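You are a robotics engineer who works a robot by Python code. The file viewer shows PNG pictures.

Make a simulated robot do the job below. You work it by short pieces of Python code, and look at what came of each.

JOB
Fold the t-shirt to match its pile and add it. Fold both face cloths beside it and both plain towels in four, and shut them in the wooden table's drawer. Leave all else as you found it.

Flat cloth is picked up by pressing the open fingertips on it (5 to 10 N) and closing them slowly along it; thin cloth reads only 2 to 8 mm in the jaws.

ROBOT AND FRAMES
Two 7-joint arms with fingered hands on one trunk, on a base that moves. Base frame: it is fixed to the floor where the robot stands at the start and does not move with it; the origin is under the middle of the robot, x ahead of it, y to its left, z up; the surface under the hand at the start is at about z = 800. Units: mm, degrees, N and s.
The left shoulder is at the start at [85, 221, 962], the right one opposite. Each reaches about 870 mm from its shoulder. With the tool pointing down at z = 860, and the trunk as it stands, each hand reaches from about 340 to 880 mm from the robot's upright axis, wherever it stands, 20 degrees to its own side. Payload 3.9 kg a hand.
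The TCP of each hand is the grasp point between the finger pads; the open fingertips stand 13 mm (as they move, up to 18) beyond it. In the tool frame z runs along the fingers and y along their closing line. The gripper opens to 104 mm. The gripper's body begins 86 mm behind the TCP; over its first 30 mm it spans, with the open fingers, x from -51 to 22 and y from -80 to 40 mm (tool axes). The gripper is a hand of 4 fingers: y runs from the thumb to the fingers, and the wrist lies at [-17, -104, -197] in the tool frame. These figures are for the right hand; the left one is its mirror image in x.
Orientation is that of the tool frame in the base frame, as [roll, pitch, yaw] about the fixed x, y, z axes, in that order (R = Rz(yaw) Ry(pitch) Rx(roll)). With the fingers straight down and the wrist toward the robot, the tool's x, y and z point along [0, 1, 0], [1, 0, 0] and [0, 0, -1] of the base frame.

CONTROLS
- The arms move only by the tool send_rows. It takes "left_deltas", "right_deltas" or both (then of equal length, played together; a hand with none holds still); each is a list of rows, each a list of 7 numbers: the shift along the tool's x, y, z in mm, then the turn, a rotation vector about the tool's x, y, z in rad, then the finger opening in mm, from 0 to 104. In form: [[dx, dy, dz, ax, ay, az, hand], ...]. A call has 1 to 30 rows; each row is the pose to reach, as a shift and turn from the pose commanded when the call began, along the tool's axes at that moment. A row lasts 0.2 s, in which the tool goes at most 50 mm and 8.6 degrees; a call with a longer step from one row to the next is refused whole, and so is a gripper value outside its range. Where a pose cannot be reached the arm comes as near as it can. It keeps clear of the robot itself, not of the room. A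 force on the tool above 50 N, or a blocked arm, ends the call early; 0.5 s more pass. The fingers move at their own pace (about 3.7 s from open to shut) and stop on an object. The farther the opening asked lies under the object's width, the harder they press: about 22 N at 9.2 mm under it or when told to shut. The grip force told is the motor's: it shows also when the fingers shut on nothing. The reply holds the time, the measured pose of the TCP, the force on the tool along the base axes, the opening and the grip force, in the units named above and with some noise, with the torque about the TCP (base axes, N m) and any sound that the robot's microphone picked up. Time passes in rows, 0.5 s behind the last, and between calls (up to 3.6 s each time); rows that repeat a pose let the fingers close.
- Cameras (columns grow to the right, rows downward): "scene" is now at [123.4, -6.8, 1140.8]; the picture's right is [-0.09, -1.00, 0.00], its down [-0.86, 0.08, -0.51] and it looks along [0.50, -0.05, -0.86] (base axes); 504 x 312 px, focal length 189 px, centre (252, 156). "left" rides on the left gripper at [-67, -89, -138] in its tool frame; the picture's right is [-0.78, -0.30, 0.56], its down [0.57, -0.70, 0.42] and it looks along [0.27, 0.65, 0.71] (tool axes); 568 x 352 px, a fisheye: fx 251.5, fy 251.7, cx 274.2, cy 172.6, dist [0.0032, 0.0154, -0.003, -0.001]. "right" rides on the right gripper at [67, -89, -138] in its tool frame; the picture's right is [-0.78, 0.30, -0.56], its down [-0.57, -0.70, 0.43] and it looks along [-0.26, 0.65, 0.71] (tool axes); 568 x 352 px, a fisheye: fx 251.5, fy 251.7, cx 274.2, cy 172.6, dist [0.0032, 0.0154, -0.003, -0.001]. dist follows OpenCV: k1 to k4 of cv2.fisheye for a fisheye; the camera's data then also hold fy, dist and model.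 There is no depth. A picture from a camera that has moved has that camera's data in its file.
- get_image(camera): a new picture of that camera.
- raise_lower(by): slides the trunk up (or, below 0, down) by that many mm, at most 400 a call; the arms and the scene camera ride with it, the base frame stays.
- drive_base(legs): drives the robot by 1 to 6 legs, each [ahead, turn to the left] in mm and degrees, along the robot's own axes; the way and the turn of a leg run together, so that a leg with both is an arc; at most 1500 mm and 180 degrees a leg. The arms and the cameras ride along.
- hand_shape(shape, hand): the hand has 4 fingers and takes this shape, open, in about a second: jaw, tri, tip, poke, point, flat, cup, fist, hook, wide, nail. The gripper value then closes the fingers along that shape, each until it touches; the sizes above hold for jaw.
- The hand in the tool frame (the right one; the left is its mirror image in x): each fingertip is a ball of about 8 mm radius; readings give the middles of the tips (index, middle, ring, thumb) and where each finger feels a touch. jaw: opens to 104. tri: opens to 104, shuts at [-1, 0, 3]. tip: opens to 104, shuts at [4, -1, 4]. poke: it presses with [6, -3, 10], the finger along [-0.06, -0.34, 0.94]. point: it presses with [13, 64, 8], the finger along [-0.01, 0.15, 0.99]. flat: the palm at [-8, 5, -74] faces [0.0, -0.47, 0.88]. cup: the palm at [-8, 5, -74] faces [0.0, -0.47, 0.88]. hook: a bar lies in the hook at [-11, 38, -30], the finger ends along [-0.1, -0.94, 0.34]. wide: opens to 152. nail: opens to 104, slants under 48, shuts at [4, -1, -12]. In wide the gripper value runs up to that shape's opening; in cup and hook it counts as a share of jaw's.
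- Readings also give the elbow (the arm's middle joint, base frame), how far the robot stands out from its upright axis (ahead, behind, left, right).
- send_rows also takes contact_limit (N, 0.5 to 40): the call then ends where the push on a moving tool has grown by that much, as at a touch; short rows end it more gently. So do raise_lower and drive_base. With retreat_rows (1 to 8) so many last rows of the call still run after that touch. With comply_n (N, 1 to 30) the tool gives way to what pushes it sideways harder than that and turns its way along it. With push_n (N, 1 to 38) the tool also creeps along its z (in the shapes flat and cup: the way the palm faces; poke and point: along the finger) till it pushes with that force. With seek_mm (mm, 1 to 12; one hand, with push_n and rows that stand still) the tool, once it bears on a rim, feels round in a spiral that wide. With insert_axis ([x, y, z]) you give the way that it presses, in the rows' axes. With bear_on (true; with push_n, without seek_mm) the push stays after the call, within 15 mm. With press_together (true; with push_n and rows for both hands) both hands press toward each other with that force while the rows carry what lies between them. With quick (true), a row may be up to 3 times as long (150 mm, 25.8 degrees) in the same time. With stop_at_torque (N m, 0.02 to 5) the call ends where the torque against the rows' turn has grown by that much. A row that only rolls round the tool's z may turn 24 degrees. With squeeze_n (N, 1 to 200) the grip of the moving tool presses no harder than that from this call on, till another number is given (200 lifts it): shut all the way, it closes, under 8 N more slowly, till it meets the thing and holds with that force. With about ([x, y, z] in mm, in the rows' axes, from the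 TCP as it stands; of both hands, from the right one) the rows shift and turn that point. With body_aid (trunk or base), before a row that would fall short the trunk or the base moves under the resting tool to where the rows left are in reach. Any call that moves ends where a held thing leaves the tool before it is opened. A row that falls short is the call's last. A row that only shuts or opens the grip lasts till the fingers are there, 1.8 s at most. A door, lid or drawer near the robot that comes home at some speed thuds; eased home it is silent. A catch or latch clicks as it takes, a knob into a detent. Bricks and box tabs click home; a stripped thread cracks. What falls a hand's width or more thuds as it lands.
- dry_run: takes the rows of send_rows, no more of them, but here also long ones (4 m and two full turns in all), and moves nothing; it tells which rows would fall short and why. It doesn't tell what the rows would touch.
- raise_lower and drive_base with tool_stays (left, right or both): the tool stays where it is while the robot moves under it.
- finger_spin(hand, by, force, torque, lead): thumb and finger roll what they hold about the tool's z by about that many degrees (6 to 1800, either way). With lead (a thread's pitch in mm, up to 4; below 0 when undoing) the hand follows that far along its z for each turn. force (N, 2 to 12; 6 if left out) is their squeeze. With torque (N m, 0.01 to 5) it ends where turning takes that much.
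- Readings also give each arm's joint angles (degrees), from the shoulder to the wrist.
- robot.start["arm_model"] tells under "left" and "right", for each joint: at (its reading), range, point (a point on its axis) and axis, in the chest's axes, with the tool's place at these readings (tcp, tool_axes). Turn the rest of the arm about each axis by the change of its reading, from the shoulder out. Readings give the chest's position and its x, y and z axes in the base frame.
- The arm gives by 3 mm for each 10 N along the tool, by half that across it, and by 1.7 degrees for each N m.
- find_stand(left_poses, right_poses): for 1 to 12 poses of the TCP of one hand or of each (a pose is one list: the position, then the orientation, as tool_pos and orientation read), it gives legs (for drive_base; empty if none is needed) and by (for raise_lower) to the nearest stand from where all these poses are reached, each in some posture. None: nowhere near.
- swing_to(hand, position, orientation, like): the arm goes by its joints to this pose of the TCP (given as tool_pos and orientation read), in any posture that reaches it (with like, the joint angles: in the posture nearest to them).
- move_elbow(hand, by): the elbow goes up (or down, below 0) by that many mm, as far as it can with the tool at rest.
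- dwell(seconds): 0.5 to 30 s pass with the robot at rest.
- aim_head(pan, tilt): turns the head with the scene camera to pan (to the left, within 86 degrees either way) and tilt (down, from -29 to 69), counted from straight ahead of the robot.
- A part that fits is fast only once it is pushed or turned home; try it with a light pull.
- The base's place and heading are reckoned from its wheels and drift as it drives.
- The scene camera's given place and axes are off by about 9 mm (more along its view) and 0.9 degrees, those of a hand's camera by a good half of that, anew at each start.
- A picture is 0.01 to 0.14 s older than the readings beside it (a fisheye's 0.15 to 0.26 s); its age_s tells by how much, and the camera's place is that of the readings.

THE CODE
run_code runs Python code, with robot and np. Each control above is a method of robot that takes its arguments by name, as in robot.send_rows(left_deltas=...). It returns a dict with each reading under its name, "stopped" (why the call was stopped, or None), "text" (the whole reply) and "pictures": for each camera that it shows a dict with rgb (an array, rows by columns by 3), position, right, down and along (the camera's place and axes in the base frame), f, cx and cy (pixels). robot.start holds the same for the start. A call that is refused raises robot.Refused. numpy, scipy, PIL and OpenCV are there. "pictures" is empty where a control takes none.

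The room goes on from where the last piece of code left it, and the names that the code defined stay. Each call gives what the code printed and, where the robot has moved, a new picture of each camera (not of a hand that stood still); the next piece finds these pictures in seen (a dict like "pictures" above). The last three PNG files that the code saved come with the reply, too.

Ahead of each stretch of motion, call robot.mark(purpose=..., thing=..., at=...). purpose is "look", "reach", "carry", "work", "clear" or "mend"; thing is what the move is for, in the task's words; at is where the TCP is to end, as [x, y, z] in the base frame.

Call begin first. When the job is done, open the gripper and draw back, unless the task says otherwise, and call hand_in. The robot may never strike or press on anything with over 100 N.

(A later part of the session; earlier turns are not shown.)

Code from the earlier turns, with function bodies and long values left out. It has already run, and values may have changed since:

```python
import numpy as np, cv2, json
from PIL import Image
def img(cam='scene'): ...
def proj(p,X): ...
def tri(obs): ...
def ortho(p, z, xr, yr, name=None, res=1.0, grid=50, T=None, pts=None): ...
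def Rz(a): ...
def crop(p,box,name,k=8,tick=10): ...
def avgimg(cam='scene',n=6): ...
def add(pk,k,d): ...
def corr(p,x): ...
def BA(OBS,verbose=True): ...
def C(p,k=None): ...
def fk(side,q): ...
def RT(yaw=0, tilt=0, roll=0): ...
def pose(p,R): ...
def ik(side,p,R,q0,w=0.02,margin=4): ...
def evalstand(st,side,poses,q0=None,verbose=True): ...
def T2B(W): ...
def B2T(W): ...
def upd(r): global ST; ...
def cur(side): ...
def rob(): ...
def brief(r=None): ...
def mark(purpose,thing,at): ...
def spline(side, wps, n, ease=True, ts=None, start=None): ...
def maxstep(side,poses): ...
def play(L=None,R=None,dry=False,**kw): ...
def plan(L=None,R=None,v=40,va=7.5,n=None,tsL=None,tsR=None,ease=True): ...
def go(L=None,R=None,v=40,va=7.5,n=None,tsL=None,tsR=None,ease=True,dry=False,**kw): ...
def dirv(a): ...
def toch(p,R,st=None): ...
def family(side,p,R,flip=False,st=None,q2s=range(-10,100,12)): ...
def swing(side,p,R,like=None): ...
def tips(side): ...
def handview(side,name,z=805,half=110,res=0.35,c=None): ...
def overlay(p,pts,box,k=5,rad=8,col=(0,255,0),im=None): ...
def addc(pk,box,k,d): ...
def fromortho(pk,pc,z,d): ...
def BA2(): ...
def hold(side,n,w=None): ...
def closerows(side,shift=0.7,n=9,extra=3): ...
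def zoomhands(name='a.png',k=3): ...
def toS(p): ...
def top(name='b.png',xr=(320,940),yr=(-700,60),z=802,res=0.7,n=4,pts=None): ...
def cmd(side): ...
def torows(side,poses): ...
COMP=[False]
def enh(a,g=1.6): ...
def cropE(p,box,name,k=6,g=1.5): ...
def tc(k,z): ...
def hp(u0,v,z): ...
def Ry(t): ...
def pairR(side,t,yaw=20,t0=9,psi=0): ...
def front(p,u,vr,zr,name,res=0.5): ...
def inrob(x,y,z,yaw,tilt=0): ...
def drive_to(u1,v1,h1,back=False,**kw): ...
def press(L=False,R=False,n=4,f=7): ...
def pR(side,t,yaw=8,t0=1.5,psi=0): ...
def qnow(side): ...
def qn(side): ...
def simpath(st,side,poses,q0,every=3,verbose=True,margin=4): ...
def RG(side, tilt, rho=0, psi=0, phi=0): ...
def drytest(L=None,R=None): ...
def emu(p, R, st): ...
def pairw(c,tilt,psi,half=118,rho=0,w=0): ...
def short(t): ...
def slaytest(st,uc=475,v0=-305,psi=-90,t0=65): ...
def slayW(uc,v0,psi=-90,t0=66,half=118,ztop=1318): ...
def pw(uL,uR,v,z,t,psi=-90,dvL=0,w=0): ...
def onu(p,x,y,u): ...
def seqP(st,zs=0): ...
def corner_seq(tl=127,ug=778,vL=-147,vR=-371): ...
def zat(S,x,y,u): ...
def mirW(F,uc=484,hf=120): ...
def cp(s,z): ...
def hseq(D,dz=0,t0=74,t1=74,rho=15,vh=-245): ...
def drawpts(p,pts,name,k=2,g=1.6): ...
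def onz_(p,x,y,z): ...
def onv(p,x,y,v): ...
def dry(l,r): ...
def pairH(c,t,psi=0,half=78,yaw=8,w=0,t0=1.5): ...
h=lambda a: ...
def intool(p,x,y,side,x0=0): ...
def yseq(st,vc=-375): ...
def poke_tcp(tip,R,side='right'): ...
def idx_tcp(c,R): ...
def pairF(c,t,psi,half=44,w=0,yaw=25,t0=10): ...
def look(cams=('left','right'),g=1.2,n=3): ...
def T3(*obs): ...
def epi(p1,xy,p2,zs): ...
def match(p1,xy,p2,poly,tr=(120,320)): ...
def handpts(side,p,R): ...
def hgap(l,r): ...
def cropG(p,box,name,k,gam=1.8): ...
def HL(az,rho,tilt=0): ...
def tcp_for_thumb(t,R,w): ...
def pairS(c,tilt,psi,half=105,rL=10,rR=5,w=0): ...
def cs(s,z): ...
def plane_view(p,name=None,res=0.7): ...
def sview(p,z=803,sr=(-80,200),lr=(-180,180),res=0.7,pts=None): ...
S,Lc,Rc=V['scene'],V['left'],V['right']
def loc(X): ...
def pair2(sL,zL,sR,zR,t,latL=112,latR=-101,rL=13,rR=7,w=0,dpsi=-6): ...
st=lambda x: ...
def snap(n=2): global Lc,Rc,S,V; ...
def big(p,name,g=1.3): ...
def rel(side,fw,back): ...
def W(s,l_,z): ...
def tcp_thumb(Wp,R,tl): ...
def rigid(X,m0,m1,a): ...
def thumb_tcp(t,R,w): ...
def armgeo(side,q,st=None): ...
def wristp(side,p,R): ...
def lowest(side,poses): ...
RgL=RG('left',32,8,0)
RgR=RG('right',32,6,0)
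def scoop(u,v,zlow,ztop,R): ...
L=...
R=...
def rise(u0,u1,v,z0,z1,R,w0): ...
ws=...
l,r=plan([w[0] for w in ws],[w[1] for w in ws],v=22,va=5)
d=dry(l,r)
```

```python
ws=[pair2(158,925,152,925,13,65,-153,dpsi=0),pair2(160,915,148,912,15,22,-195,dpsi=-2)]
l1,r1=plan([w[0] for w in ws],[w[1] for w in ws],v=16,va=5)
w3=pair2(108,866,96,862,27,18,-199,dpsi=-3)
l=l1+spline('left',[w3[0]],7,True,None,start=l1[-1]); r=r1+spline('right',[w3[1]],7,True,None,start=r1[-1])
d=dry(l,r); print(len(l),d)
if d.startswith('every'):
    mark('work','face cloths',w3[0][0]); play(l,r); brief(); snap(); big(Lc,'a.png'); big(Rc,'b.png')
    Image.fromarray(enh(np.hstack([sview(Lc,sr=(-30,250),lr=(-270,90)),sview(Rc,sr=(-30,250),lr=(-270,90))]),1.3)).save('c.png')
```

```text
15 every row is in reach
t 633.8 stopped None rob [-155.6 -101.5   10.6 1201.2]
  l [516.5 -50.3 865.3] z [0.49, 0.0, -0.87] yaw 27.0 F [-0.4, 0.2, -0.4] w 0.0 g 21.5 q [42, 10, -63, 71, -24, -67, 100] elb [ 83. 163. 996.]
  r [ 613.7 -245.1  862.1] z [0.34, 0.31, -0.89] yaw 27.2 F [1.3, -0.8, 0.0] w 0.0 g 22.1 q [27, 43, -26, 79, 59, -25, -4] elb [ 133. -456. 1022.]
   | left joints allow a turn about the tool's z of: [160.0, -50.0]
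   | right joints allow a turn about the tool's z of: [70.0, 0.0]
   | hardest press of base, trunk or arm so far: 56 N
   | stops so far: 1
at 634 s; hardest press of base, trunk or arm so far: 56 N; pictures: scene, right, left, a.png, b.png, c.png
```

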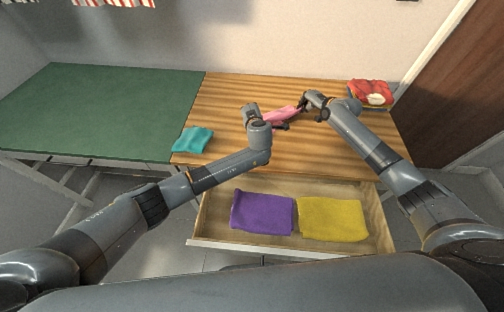

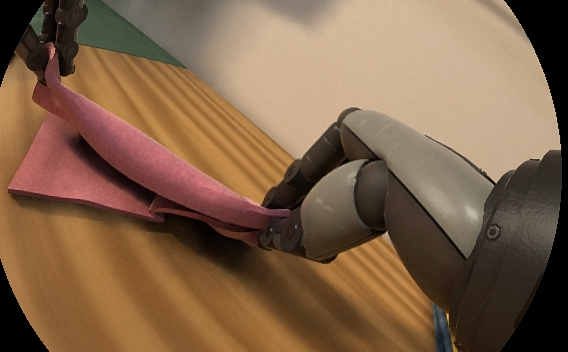

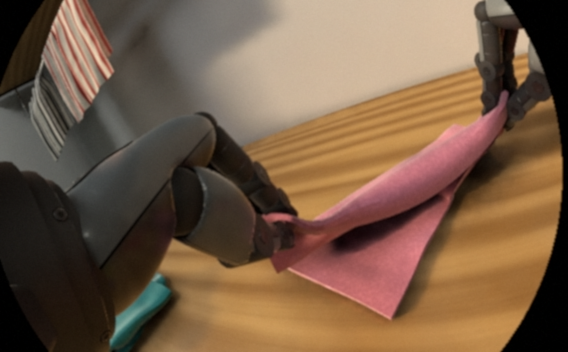

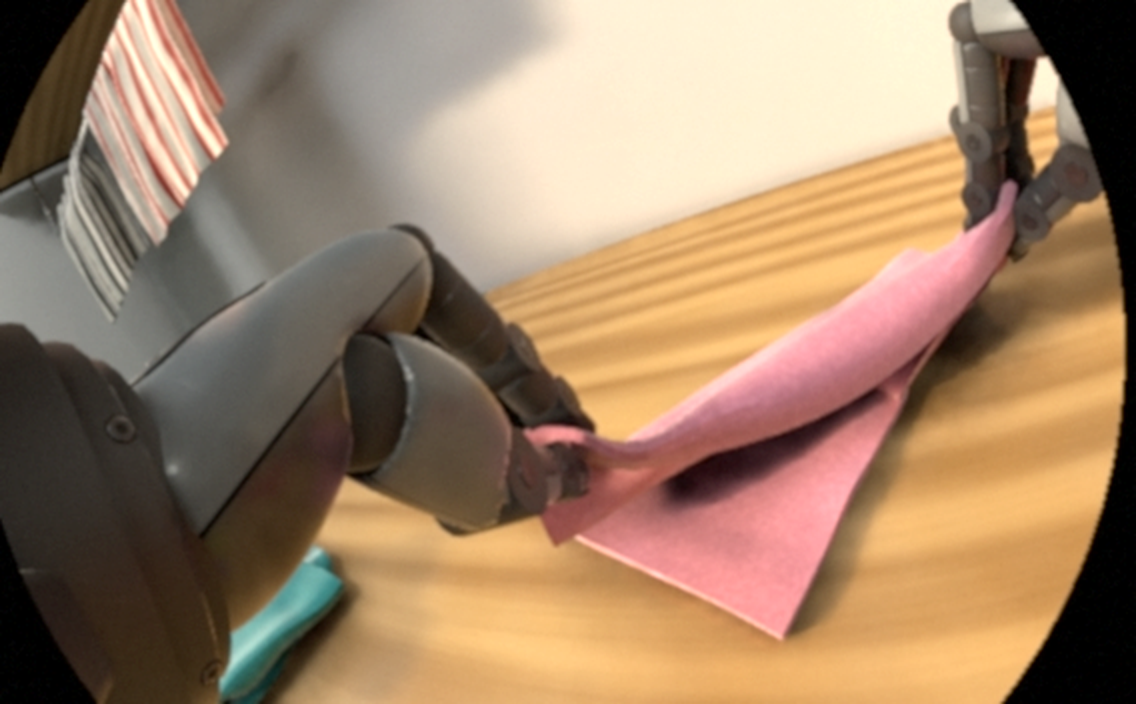

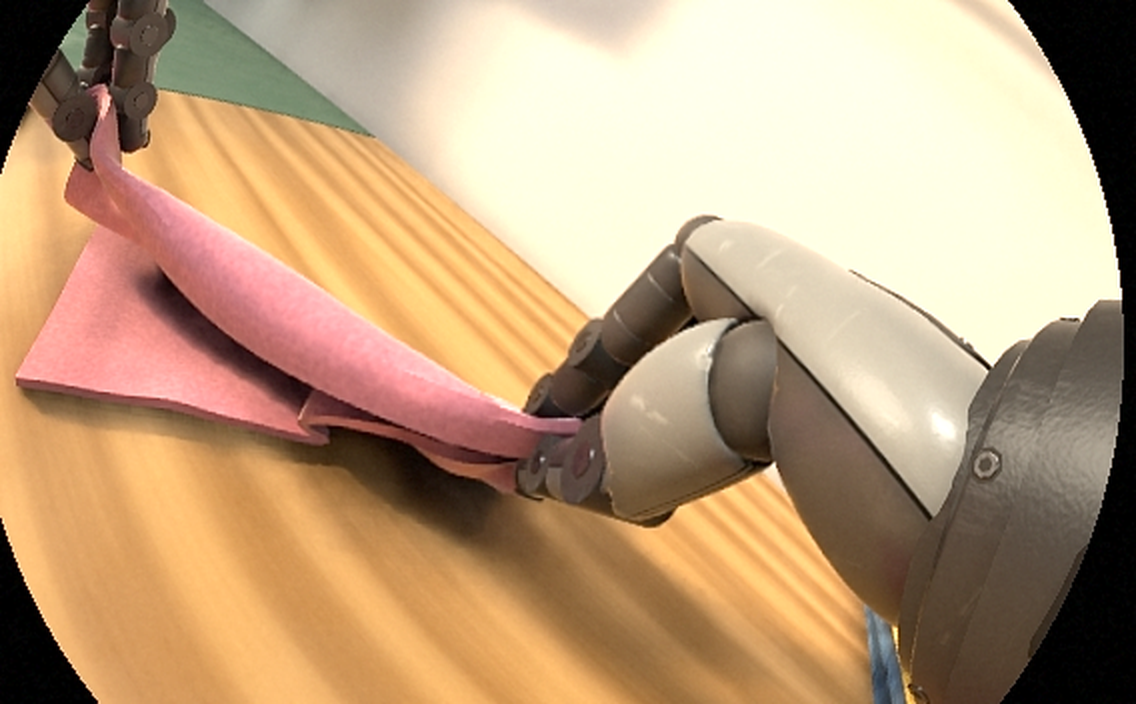

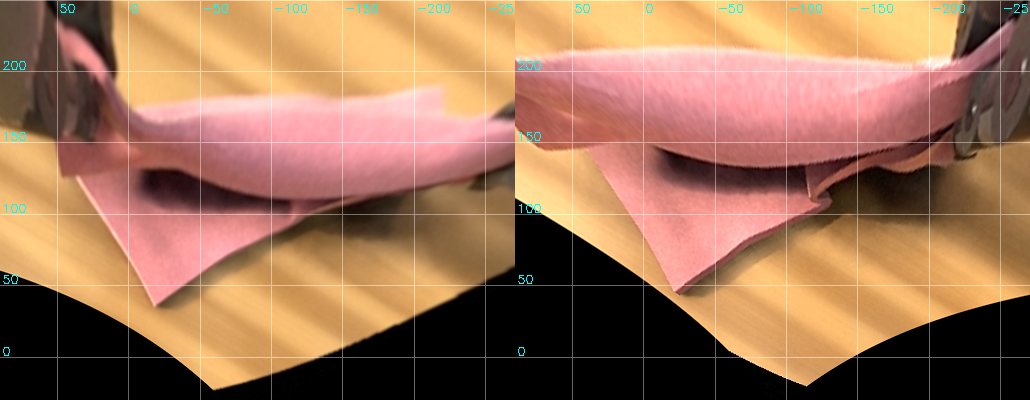

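```python
B_=loc(onz_(Lc,392,319,803)); print(B_)
wL=(W(B_[0]+24,B_[1]-2,826),RG('left',32,10,46),0); wR=(W(96,-240,830),RG('right',32,6,38),0)
print(np.linalg.norm(wL[0]-wR[0]))
l,r=plan([wL],[wR],v=10,va=4)
d=dry(l,r); print(len(l),d,[round(np.linalg.norm(x[0]-y_[0])) for x,y_ in zip(l,r)])
if d.startswith('every'):
    mark('work','face cloths',wL[0]); play(l,r); brief(); snap(); big(Lc,'a.png'); big(Rc,'b.png')
    Image.fromarray(enh(np.hstack([sview(Lc,806,sr=(-30,280),lr=(-290,90)),sview(S,810,sr=(-30,280),lr=(-290,90))]),1.15)).save('c.png')
```

```text
[35, -19, 803]
222.13959575005984
10 every row is in reach [218, 218, 218, 218, 218, 219, 220, 221, 222, 222]
t 637.2 stopped None rob [-155.6 -101.5   10.6 1201.9]
  l [ 493.6 -108.   826.8] z [0.49, 0.25, -0.84] yaw 45.9 F [-0.2, 0.4, -0.7] w 0.0 g 21.8 q [69, -11, -106, 44, 19, -87, 134] elb [ 133.   45. 1077.]
  r [ 635.2 -279.   830. ] z [0.35, 0.41, -0.84] yaw 38.0 F [1.1, -0.7, 0.5] w 0.0 g 21.8 q [36, 38, -16, 53, 105, -38, -64] elb [ 169. -425. 1038.]
   | left joints allow a turn about the tool's z of: [170.0, 0.0]
   | right joints allow a turn about the tool's z of: [10.0, -10.0]
   | hardest press of base, trunk or arm so far: 56 N
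   | stops so far: 1
at 637 s; hardest press of base, trunk or arm so far: 56 N; pictures: scene, right, left, a.png, b.png, c.png
```

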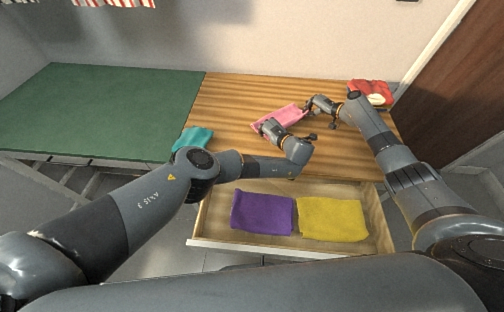

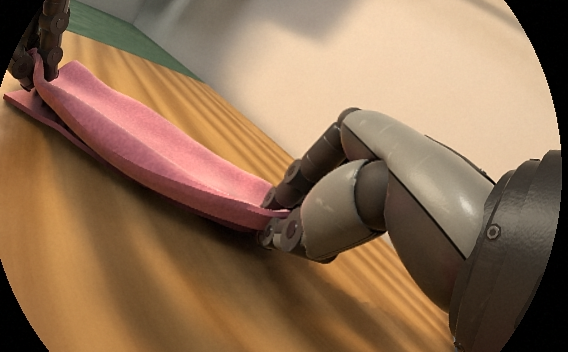

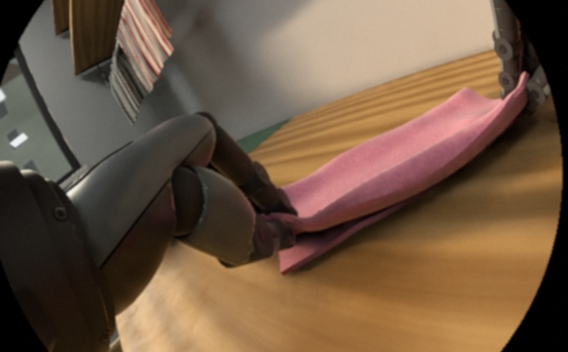

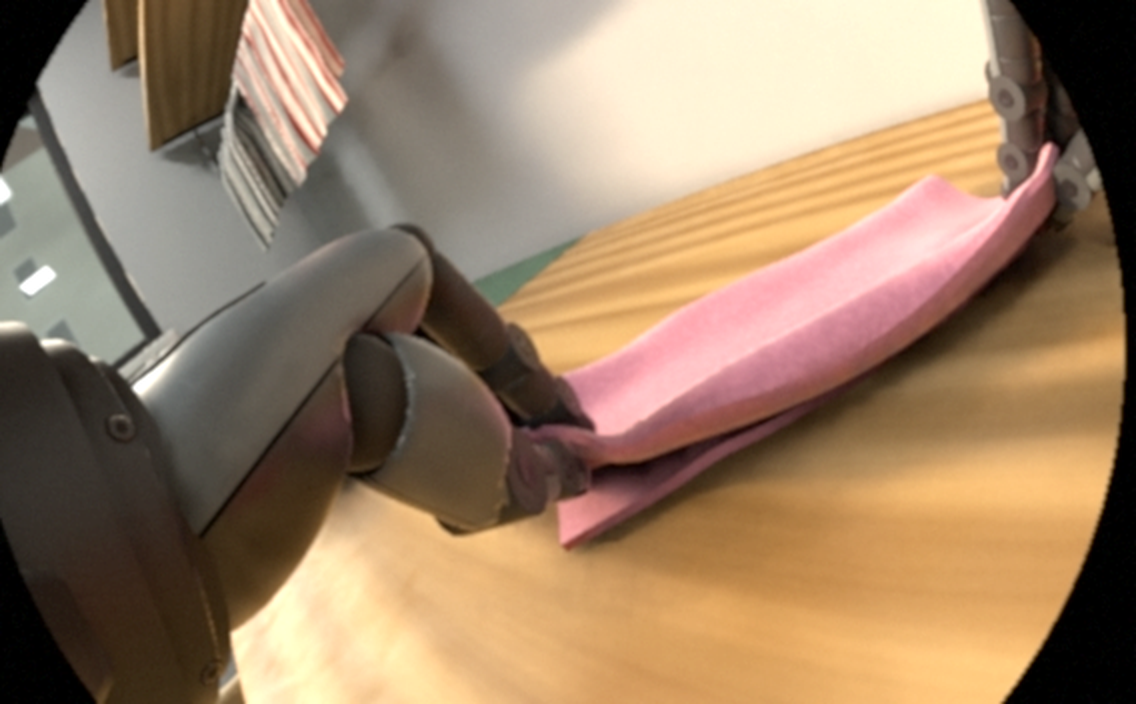

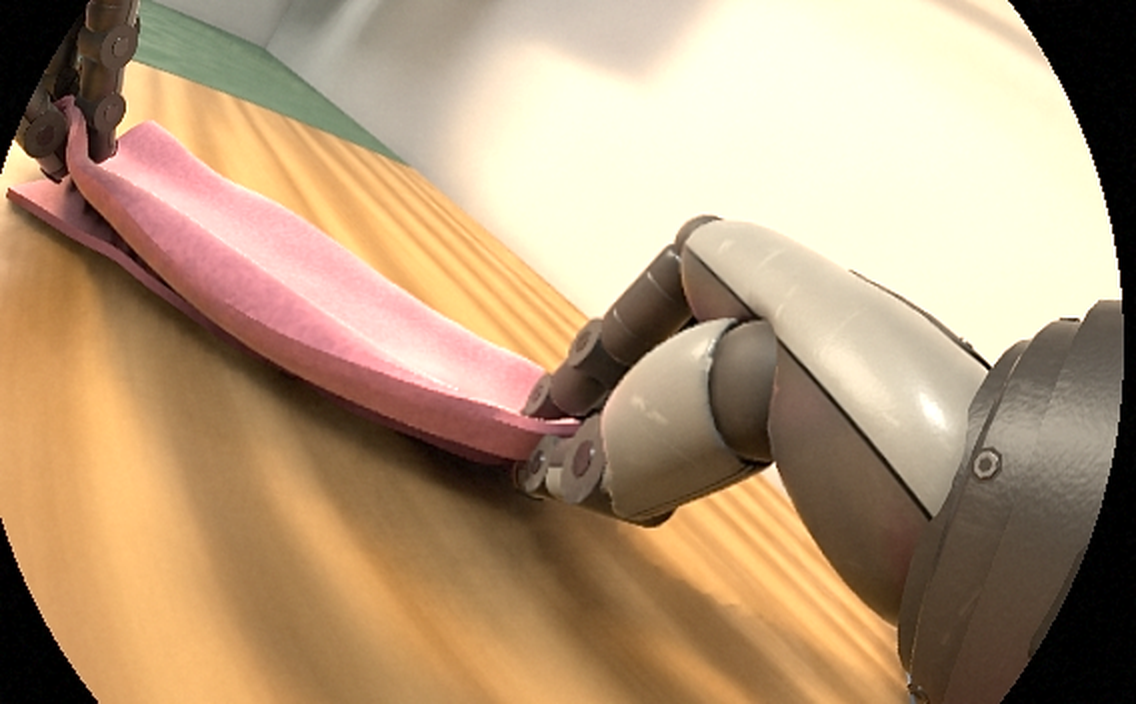

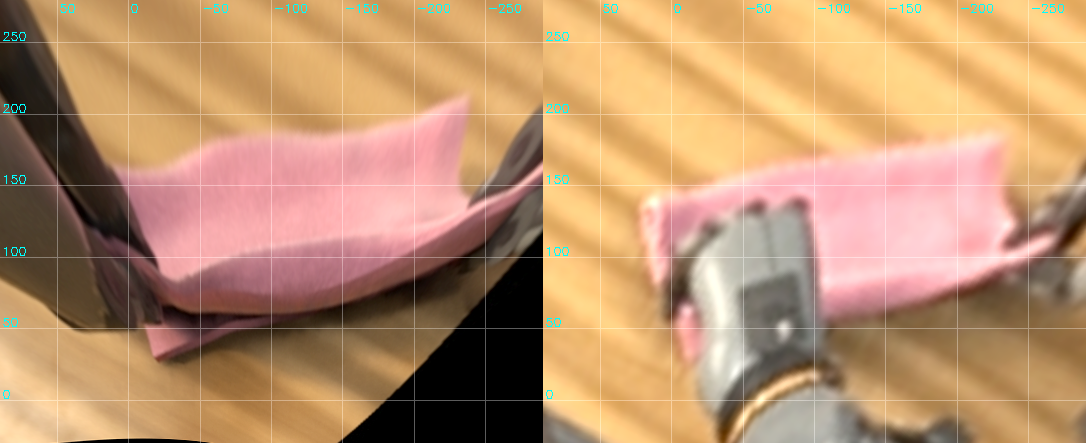

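```python
pl_,Rl_=cur('left'); pr_,Rr_=cur('right')
oL=dirv(46+90); oR=dirv(40-90-35)
L=[(pl_+[0,0,-2],Rl_,10),(pl_+6*oL+[0,0,0],Rl_,18),(pl_+30*oL-3*dirv(46)+[0,0,4],Rl_,20),(pl_+45*oL-8*dirv(46)+[0,0,42],RG('left',25,10,35),34)]
R=[(pr_+[0,0,-4],Rr_,10),(pr_+5*oR+[0,0,-2],Rr_,18),(pr_+32*oR+[0,0,2],Rr_,20),(pr_+55*oR+[0,0,45],RG('right',28,6,32),30)]
l,r=plan(L,R,n=12,tsL=[.17,.34,.7,1],tsR=[.17,.34,.7,1],v=16,va=6,ease=False)
d=dry(l,r); print(len(l),d)
if d.startswith('every'):
    mark('clear','face cloths',l[-1][0]); play(l,r); brief(); snap(3); big(Lc,'a.png'); big(Rc,'b.png')
    Image.fromarray(enh(np.hstack([sview(Lc,806,sr=(-30,280),lr=(-290,90)),sview(S,810,sr=(-30,280),lr=(-290,90))]),1.15)).save('c.png')
```

```text
14 every row is in reach
t 641.3 stopped None rob [-155.6 -101.5   10.6 1201.5]
  l [454.9 -82.9 868.7] z [0.44, 0.09, -0.89] yaw 35.2 F [-0.4, -0.1, -0.6] w 32.2 g 0.1 q [73, 15, -100, 84, 15, -90, 132] elb [ 163.  164. 1118.]
  r [ 639.5 -333.4  875.1] z [0.34, 0.33, -0.88] yaw 31.8 F [1.2, -1.0, -0.6] w 30.3 g 0.1 q [34, 50, -23, 64, 98, -33, -42] elb [ 157. -471. 1064.]
   | left joints allow a turn about the tool's z of: [210.0, -70.0]
   | right joints allow a turn about the tool's z of: [0.0, -20.0]
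   | hardest press of base, trunk or arm so far: 56 N
   | stops so far: 1
at 641 s; hardest press of base, trunk or arm so far: 56 N; pictures: scene, right, left, a.png, b.png, c.png
```

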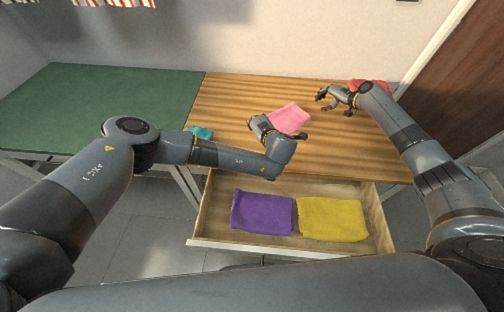

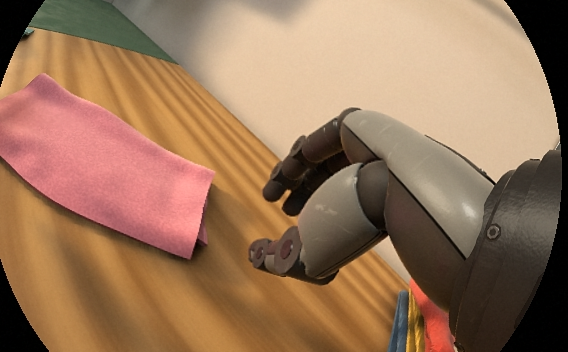

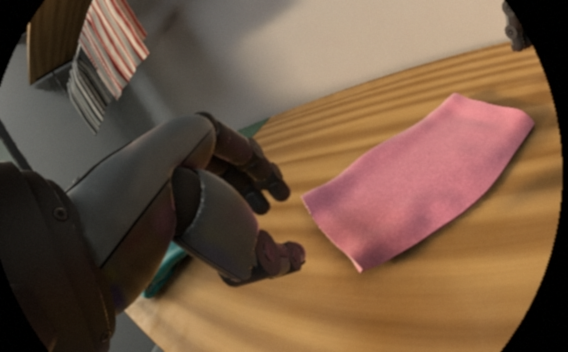

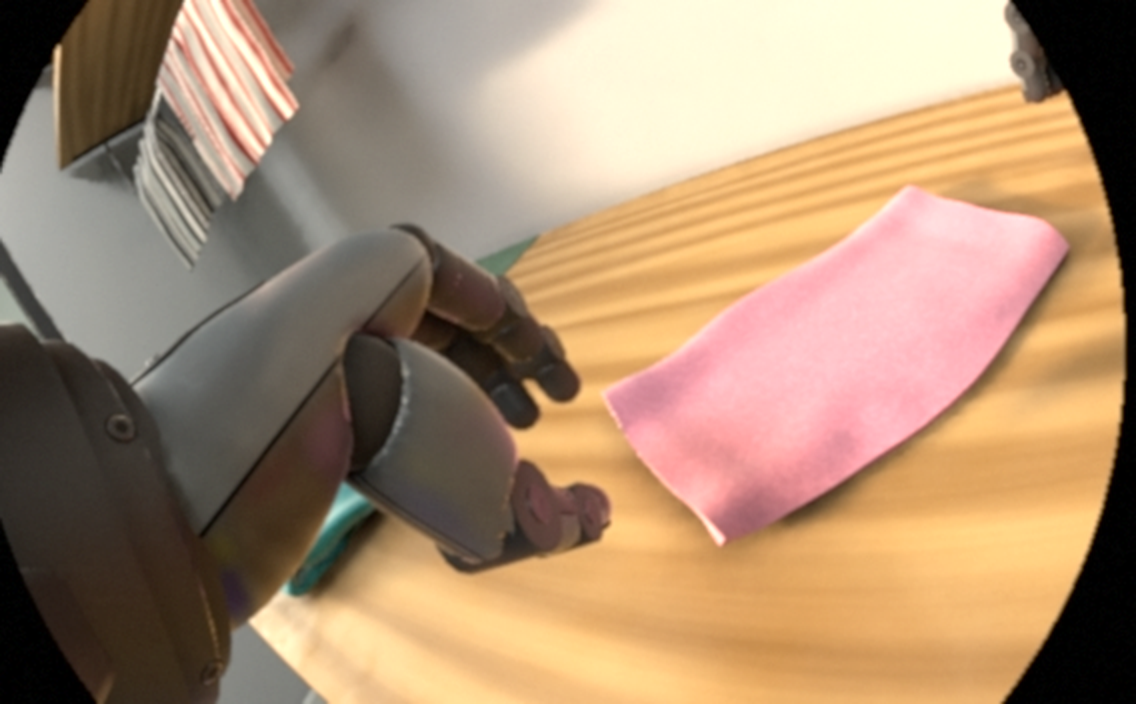

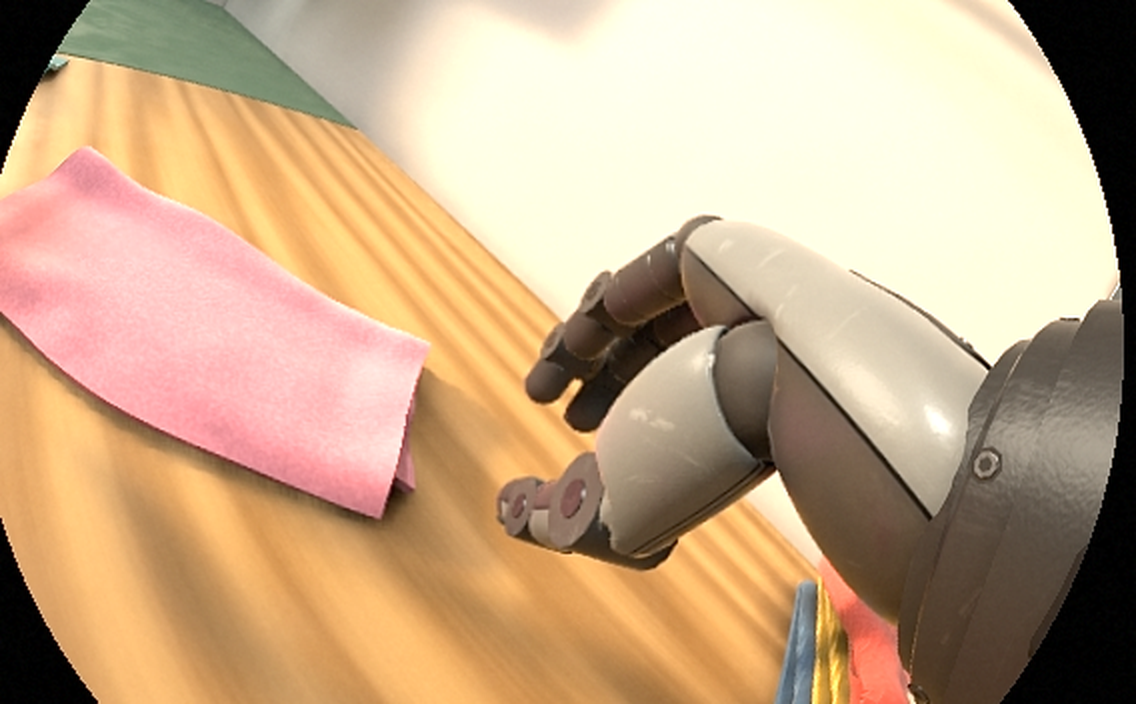

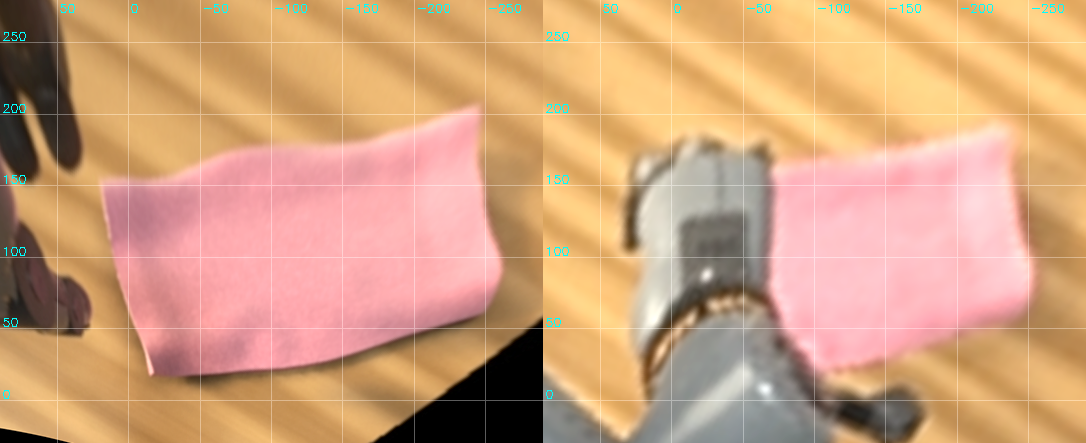

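```python
print('C',onz_(Rc,190,259,806).round(),'D',onz_(Rc,207,245,803).round(),'A',onz_(Lc,361,272,806).round(),'tubeL',onz_(Lc,302,197,820).round(),'tubeR',onz_(Rc,215,173,820).round())
P=np.array([528,-128,824.]); Q=np.array([349,-100,816.])
for y0 in (-45,-30,-20):
    l,_=plan([((505,-115,858),RT(y0+20,10),22),(P,RT(y0,3),20),(Q,RT(y0+36,3),20)],None)
    print(y0,dry(l,None)[:150],simpath(rob(),'left',l,qn('left'),verbose=False)[2].round())
# grasp and lay
Rg=RT(-12,32)
path=[((505,-115,858),RT(-10,10),22),(Q+[0,0,30],RT(5,3),20),(thumb_tcp((300,-85,780),Rg,80),Rg,80),((310,-85,815),Rg,0),((370,-95,1000),RT(-20,20),0),((300,-60,1075),RT(-50,15),0),((212,-30,1000),RT(-90,10),0),((212,-175,835),RT(-90,12),0),((212,-80,745),RT(-90,22),0)]
l,_=plan(path,None); print(dry(l,None)[:300]); w,mx,q=simpath(rob(),'left',l,qn('left'),every=6)
Pp,Aa=armgeo('left',q); print(Pp[5].round(),Aa[5].round(2))
```

```text
C [ 621. -305.  806.] D [ 649. -298.  803.] A [ 455. -125.  806.] tubeL [535. -44. 820.] tubeR [ 714. -226.  820.]
-45 every row is in reach [ 64.  31. -95. 105.  18. -64.  92.]
-30 every row is in reach [  76.   26. -105.  104.   26.  -72.  114.]
-20 every row is in reach [  74.   22. -102.  102.   29.  -80.  119.]
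every row is in reach
l 5 [ 492. -102.  866.] err 0.0 0.0 q [  77.   15. -101.   79.   18.  -71.  119.] elb [ 170.  166. 1137.] wr [ 325. -121. 1012.]
l 11 [ 505. -115.  859.] err 0.0 0.0 q [  81.   19. -103.   77.   27.  -48.   99.] elb [ 174.  179. 1162.] wr [ 364.  -83. 1030.]
l 17 [ 369. -103.  849.] err 0.0 0.0 q [  80.   28. -104.  106.   28.  -68.  110.] elb [ 164.  222. 1172.] wr [ 249.  -89. 1037.]
l 23 [342. -95. 811.] err 0.0 0.0 q [  72.   29. -118.  105.  -14.  -70.  128.] elb [ 147.  240. 1129.] wr [165. -48. 938.]
l 29 [353. -92. 934.] err 0.0 0.0 q [  89.   43. -114.  122.   -2.  -60.  118.] elb [ 142.  278. 1234.] wr [ 190.  -24. 1071.]
l 35 [ 317.  -68. 1070.] err 0.0 0.0 q [ 117.   66. -118.  134.   26.  -20.   89.] elb [  51.  327. 1367.] wr [ 216.   50. 1230.]
l 41 [ 224.  -34. 1029.] err 0.0 0.0 q [ 129.   69. -142.  134.   18.   17.   68.] elb [  21.  325. 1397.] wr [ 212.  108. 1201.]
l 47 [212. -94. 930.] err 0.0 0.0 q [ 105.   52. -127.  125.   18.   11.   57.] elb [ 111.  295. 1317.] wr [ 229.   45. 1103.]
l 53 [ 212. -174.  827.] err 0.0 0.0 q [  83.   34. -116.  109.   17.    2.   52.] elb [ 155.  252. 1190.] wr [229. -28. 995.]
l 59 [ 212. -108.  761.] err 0.0 0.0 q [  65.   43. -113.  101.   11.   14.   39.] elb [ 105.  305. 1122.] wr [229.  58. 909.]
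l 61 [212. -80. 745.] err 0.0 0.0 q [  62.   45. -113.   98.   11.   20.   36.] elb [  90.  317. 1113.] wr [229.  91. 888.]
[229.  91. 888.] [-0.8  0.3 -0.5]
at 641 s; hardest press of base, trunk or arm so far: 56 N; pictures: scene
```

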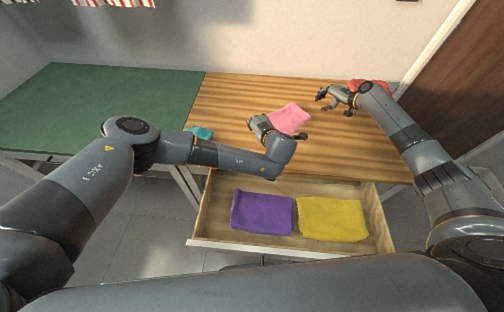

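```python
y0=-42
mark('work','face cloths',P)
go(L=[((500,-112,858),RT(-5,10),24),(P+[-3,2,16],RT(y0+6,4),20),(P,RT(y0,3),20)],R=[((470,-335,905),RT(55,18),34)],v=18,va=6.5)
press(True,False,4,4); brief()
P1=cur('left')[0]; Q=np.array([351,-100,P1[2]-3])
l,_=plan([(P1+[-80,2,-2],RT(y0+20,3),20),(Q,RT(y0+34,3),20)],None,v=17,va=4)
mark('work','face cloths',Q); play(l,None,push_n=4); brief(); snap(2); big(Lc,'a.png'); big(Rc,'b.png'); ortho(S,806,(220,620),(-300,100),'c.png',T=T2B,res=0.6)
```

```text
t 646.3 stopped None rob [-155.6 -101.5   10.6 1201.4]
  l [ 528.3 -128.2  818.7] z [0.04, -0.03, -1.0] yaw -42.2 F [-1.1, -0.1, 2.9] w 19.2 g 0.0 q [84, 8, -104, 50, 97, -22, 8] elb [ 176.  116. 1161.]
  r [ 470.6 -335.4  906.1] z [0.17, 0.26, -0.95] yaw 55.1 F [1.4, -0.9, 0.1] w 34.8 g 0.1 q [8, 72, -13, 102, 106, -42, -43] elb [  56. -567. 1111.]
   | left_mean force: [-0.73, 0.03, 1.14]
   | right_mean force: [1.36, -0.95, 0.0]
   | left joints allow a turn about the tool's z of: [0.0, 0.0]
   | hardest press of base, trunk or arm so far: 56 N
   | stops so far: 1
t 649.7 stopped None rob [-155.6 -101.5   10.6 1201.4]
  l [ 352.3 -101.2  816.4] z [0.06, -0.0, -1.0] yaw -7.9 F [2.1, 0.0, 6.4] w 17.8 g 0.0 q [75, 31, -105, 105, 21, -61, 103] elb [ 152.  238. 1148.]
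  r [ 470.5 -335.5  906.1] z [0.17, 0.26, -0.95] yaw 55.1 F [1.3, -0.8, 0.0] w 34.8 g 0.1 q [8, 72, -13, 102, 106, -42, -43] elb [  56. -567. 1111.]
   | left joints allow a turn about the tool's z of: [160.0, -110.0]
   | hardest press of base, trunk or arm so far: 56 N
   | stops so far: 1
at 650 s; hardest press of base, trunk or arm so far: 56 N; pictures: scene, right, left, a.png, b.png, c.png
```

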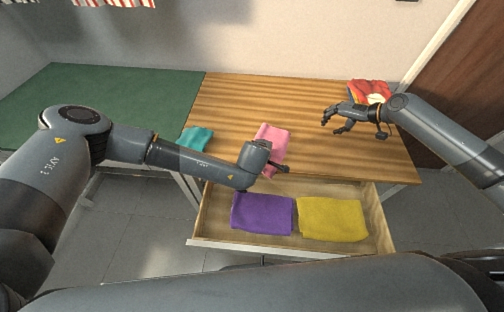

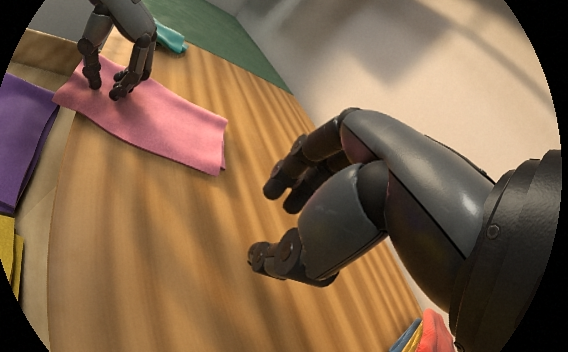

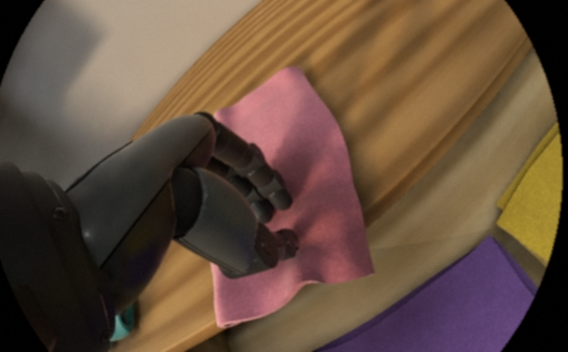

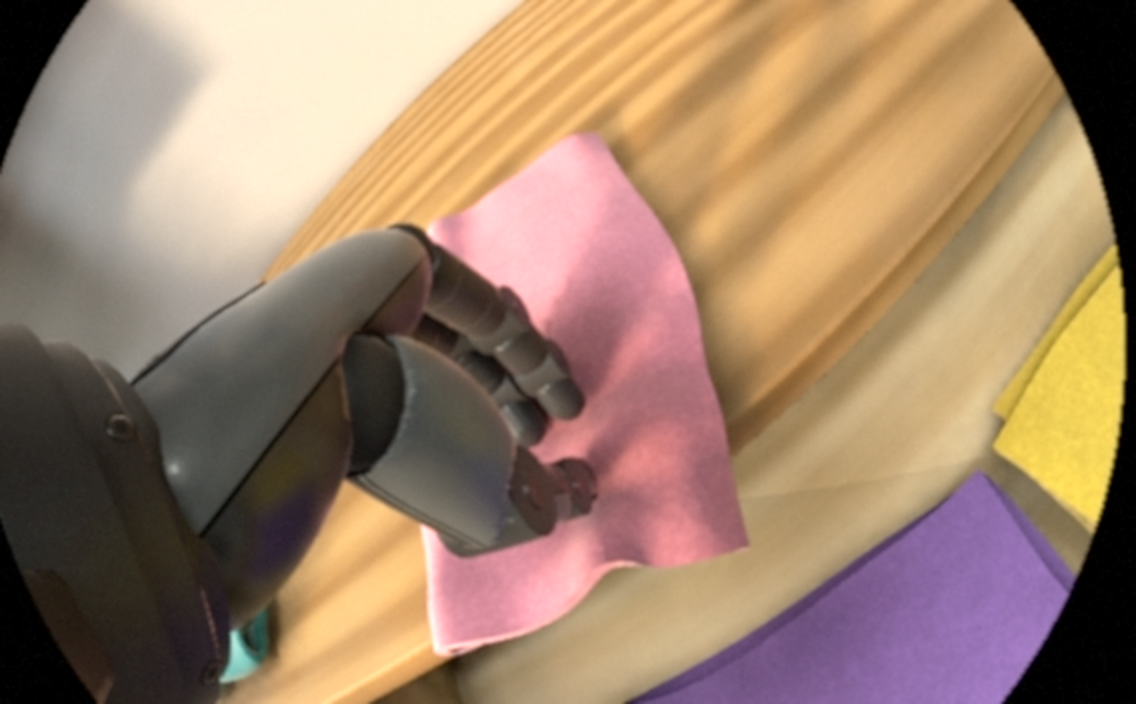

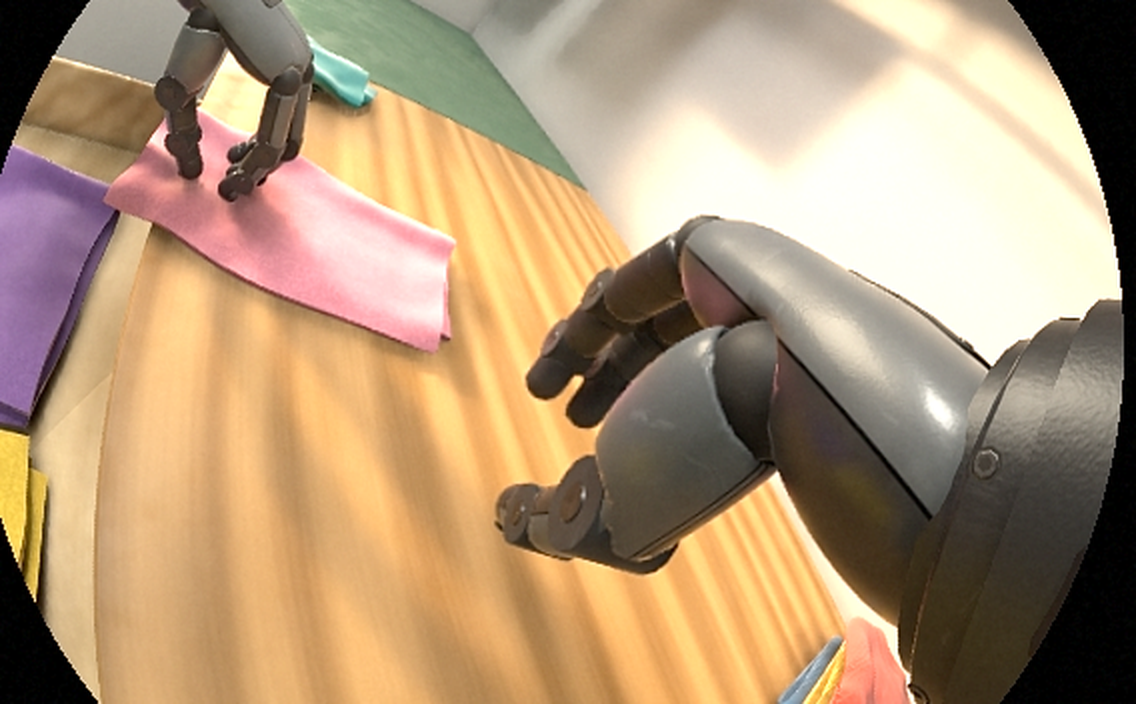

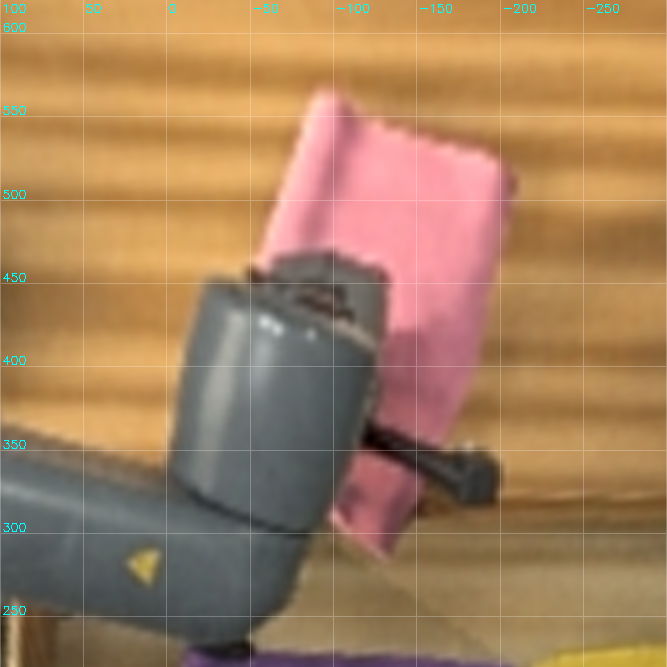

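```python
for xy,z in (((220,327),812),((260,317),808),((300,287),803),((335,283),803),((374,273),800)): print(onz_(Lc,*xy,z).round())
p,R=cur('left')
mark('work','face cloths',p+[-14,2,0])
play(spline('left',[(p+[-14,2,0],RT(-4,3),20)],3,True,None),None,push_n=4)
L1c=C(img('left'),'l')
Rg=RT(-14,32)
pre=thumb_tcp((255,-66,790),Rg,84)
COMP[0]=True
l,_=plan([(p+[-20,4,30],RT(-6,8),30),(pre+[0,0,28],RT(-12,27),66),(pre,Rg,84)],None,n=12,v=16,tsL=[.28,.72,1])
d=dry(l,None); print(d,lowest('left',l))
mark('reach','face cloths',pre); play(l,None); COMP[0]=False; brief(); print(tips('left').round()); snap(3); big(Lc,'a.png'); big(L1c,'b.png'); ortho(S,806,(220,620),(-300,100),'c.png',T=T2B,res=0.6)
```

```text
[311. -20. 812.]
[303. -55. 808.]
[307. -89. 803.]
[ 296. -111.  803.]
[ 287. -133.  800.]
every row is in reach 824
t 653.9 stopped None rob [-155.6 -101.5   10.6 1202.2]
  l [293.9 -76.1 819.2] z [0.51, -0.13, -0.85] yaw -14.0 F [-0.4, 0.1, -0.4] w 82.5 g 0.0 q [64, 38, -117, 112, -31, -72, 124] elb [ 111.  283. 1107.]
  r [ 470.9 -335.4  905.9] z [0.17, 0.26, -0.95] yaw 55.1 F [1.4, -0.6, -0.1] w 34.8 g 0.0 q [8, 72, -14, 102, 106, -42, -43] elb [  56. -567. 1111.]
   | left joints allow a turn about the tool's z of: [70.0, -120.0]
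   | hardest press of base, trunk or arm so far: 56 N
   | stops so far: 1
[[335. -98. 841.]
 [339. -77. 842.]
 [343. -53. 845.]
 [253. -66. 790.]]
at 654 s; hardest press of base, trunk or arm so far: 56 N; pictures: scene, left, a.png, b.png, c.png
```

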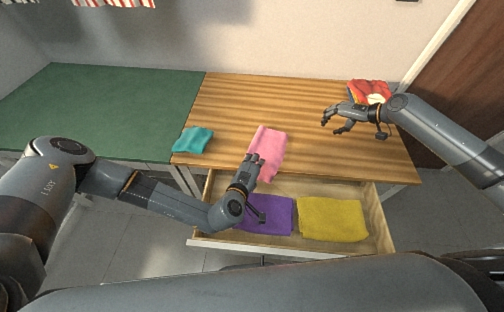

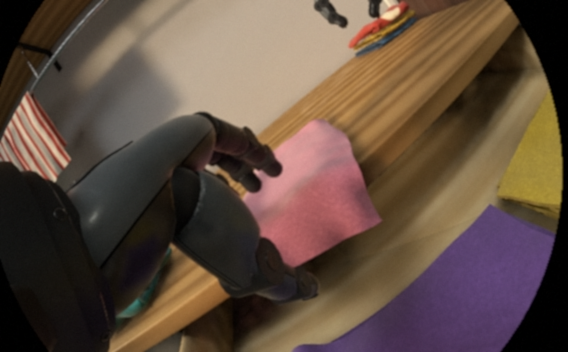

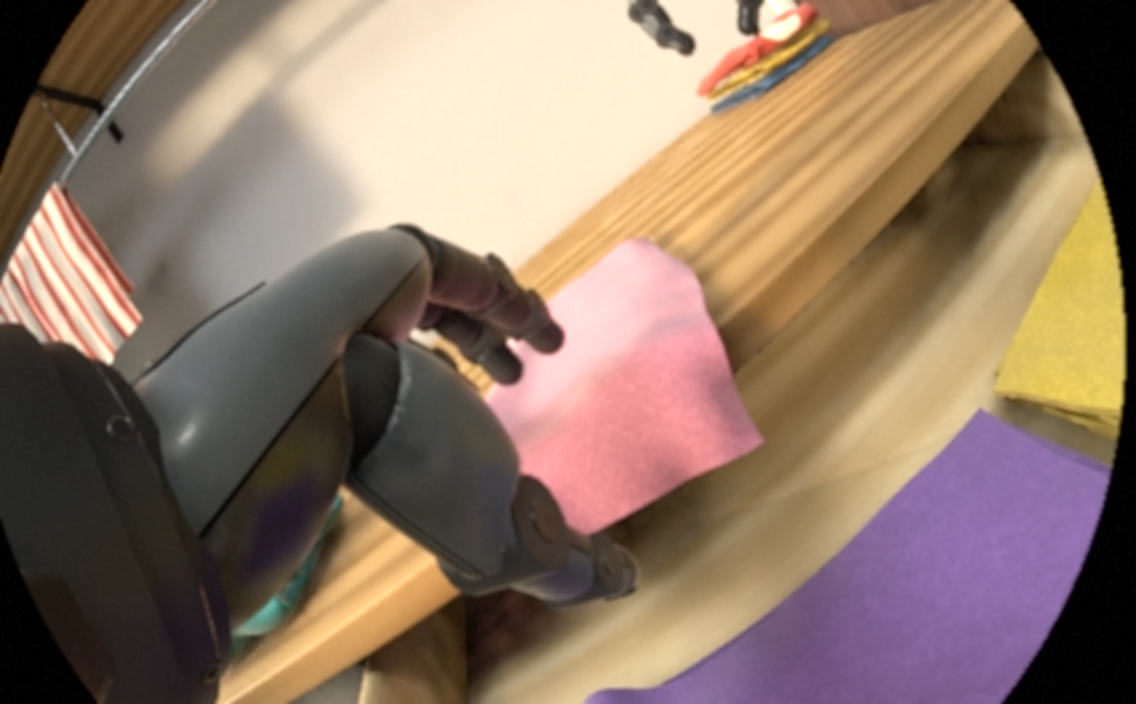

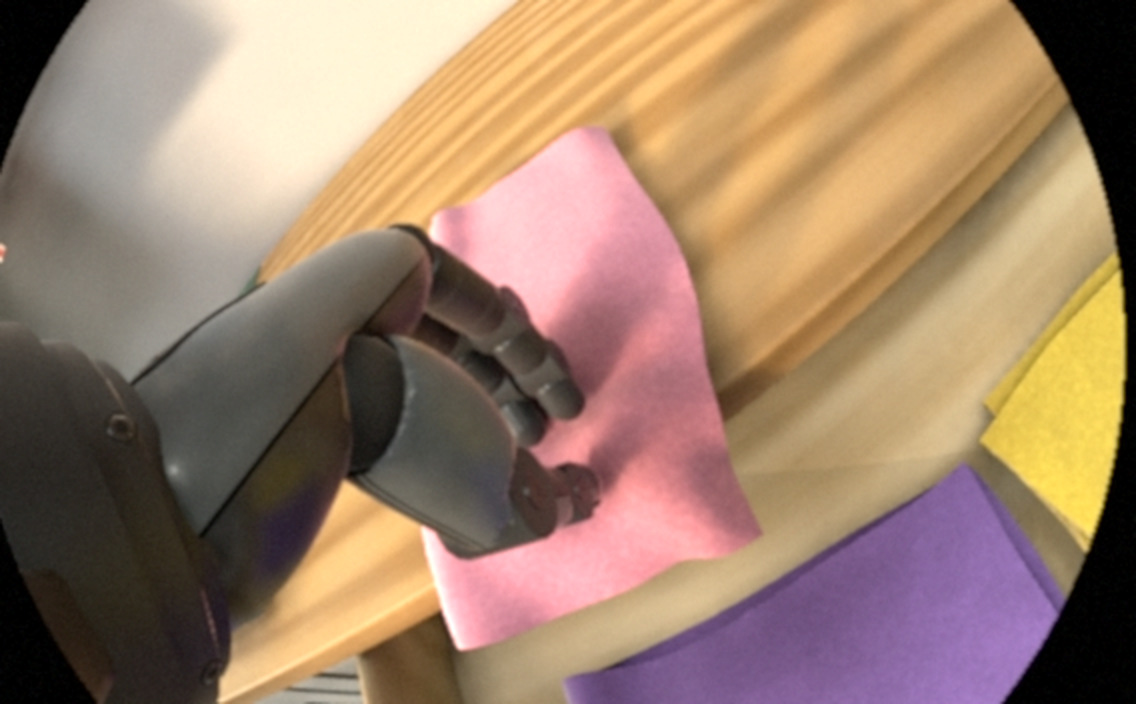

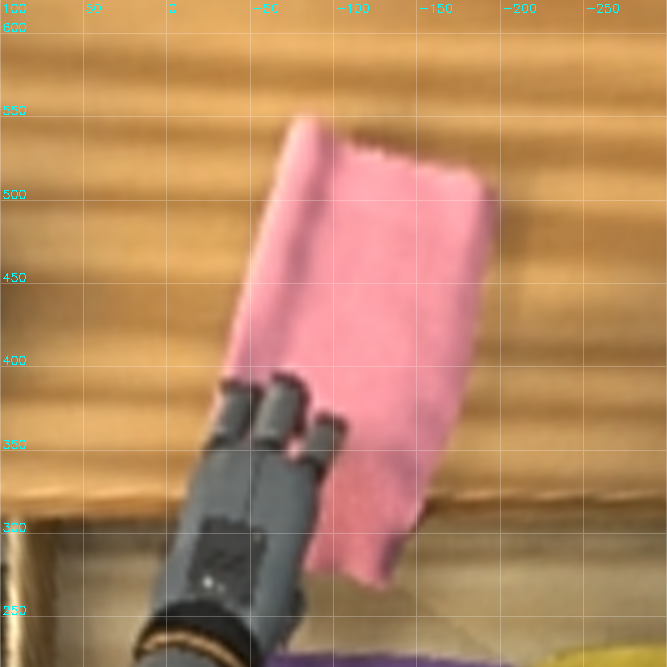

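```python
print('corner',T3((L1c,381,267),(Lc,382,221)), onz_(S,*proj(S,T2B([268,-130,806])),785).round())
e1=[(230,325),(265,312),(300,298),(330,286),(350,280),(381,267)]
for xy in ((296,267),(320,254),(345,240),(365,229)): print(match(Lc,xy,L1c,e1,(90,260)))
print('tube end',[onz_(L1c,230,325,z).round() for z in (795,805,815)])
cropE(Lc,(240,150,400,310),'a.png',6,1.3); cropE(Rc,(30,30,150,140),'b.png',8,1.2)
```

```text
corner (array([ 284., -136.,  765.]), [0.9, 0.9]) [ 279. -132.  785.]
(array([296., -62., 776.]), np.float64(0.1))
(array([294., -83., 773.]), np.float64(0.1))
(array([ 290., -104.,  771.]), np.float64(0.4))
(array([ 286., -121.,  769.]), np.float64(0.6))
tube end [array([295., -16., 795.]), array([291., -25., 805.]), array([288., -34., 815.])]
at 654 s; hardest press of base, trunk or arm so far: 56 N; pictures: a.png, b.png
```

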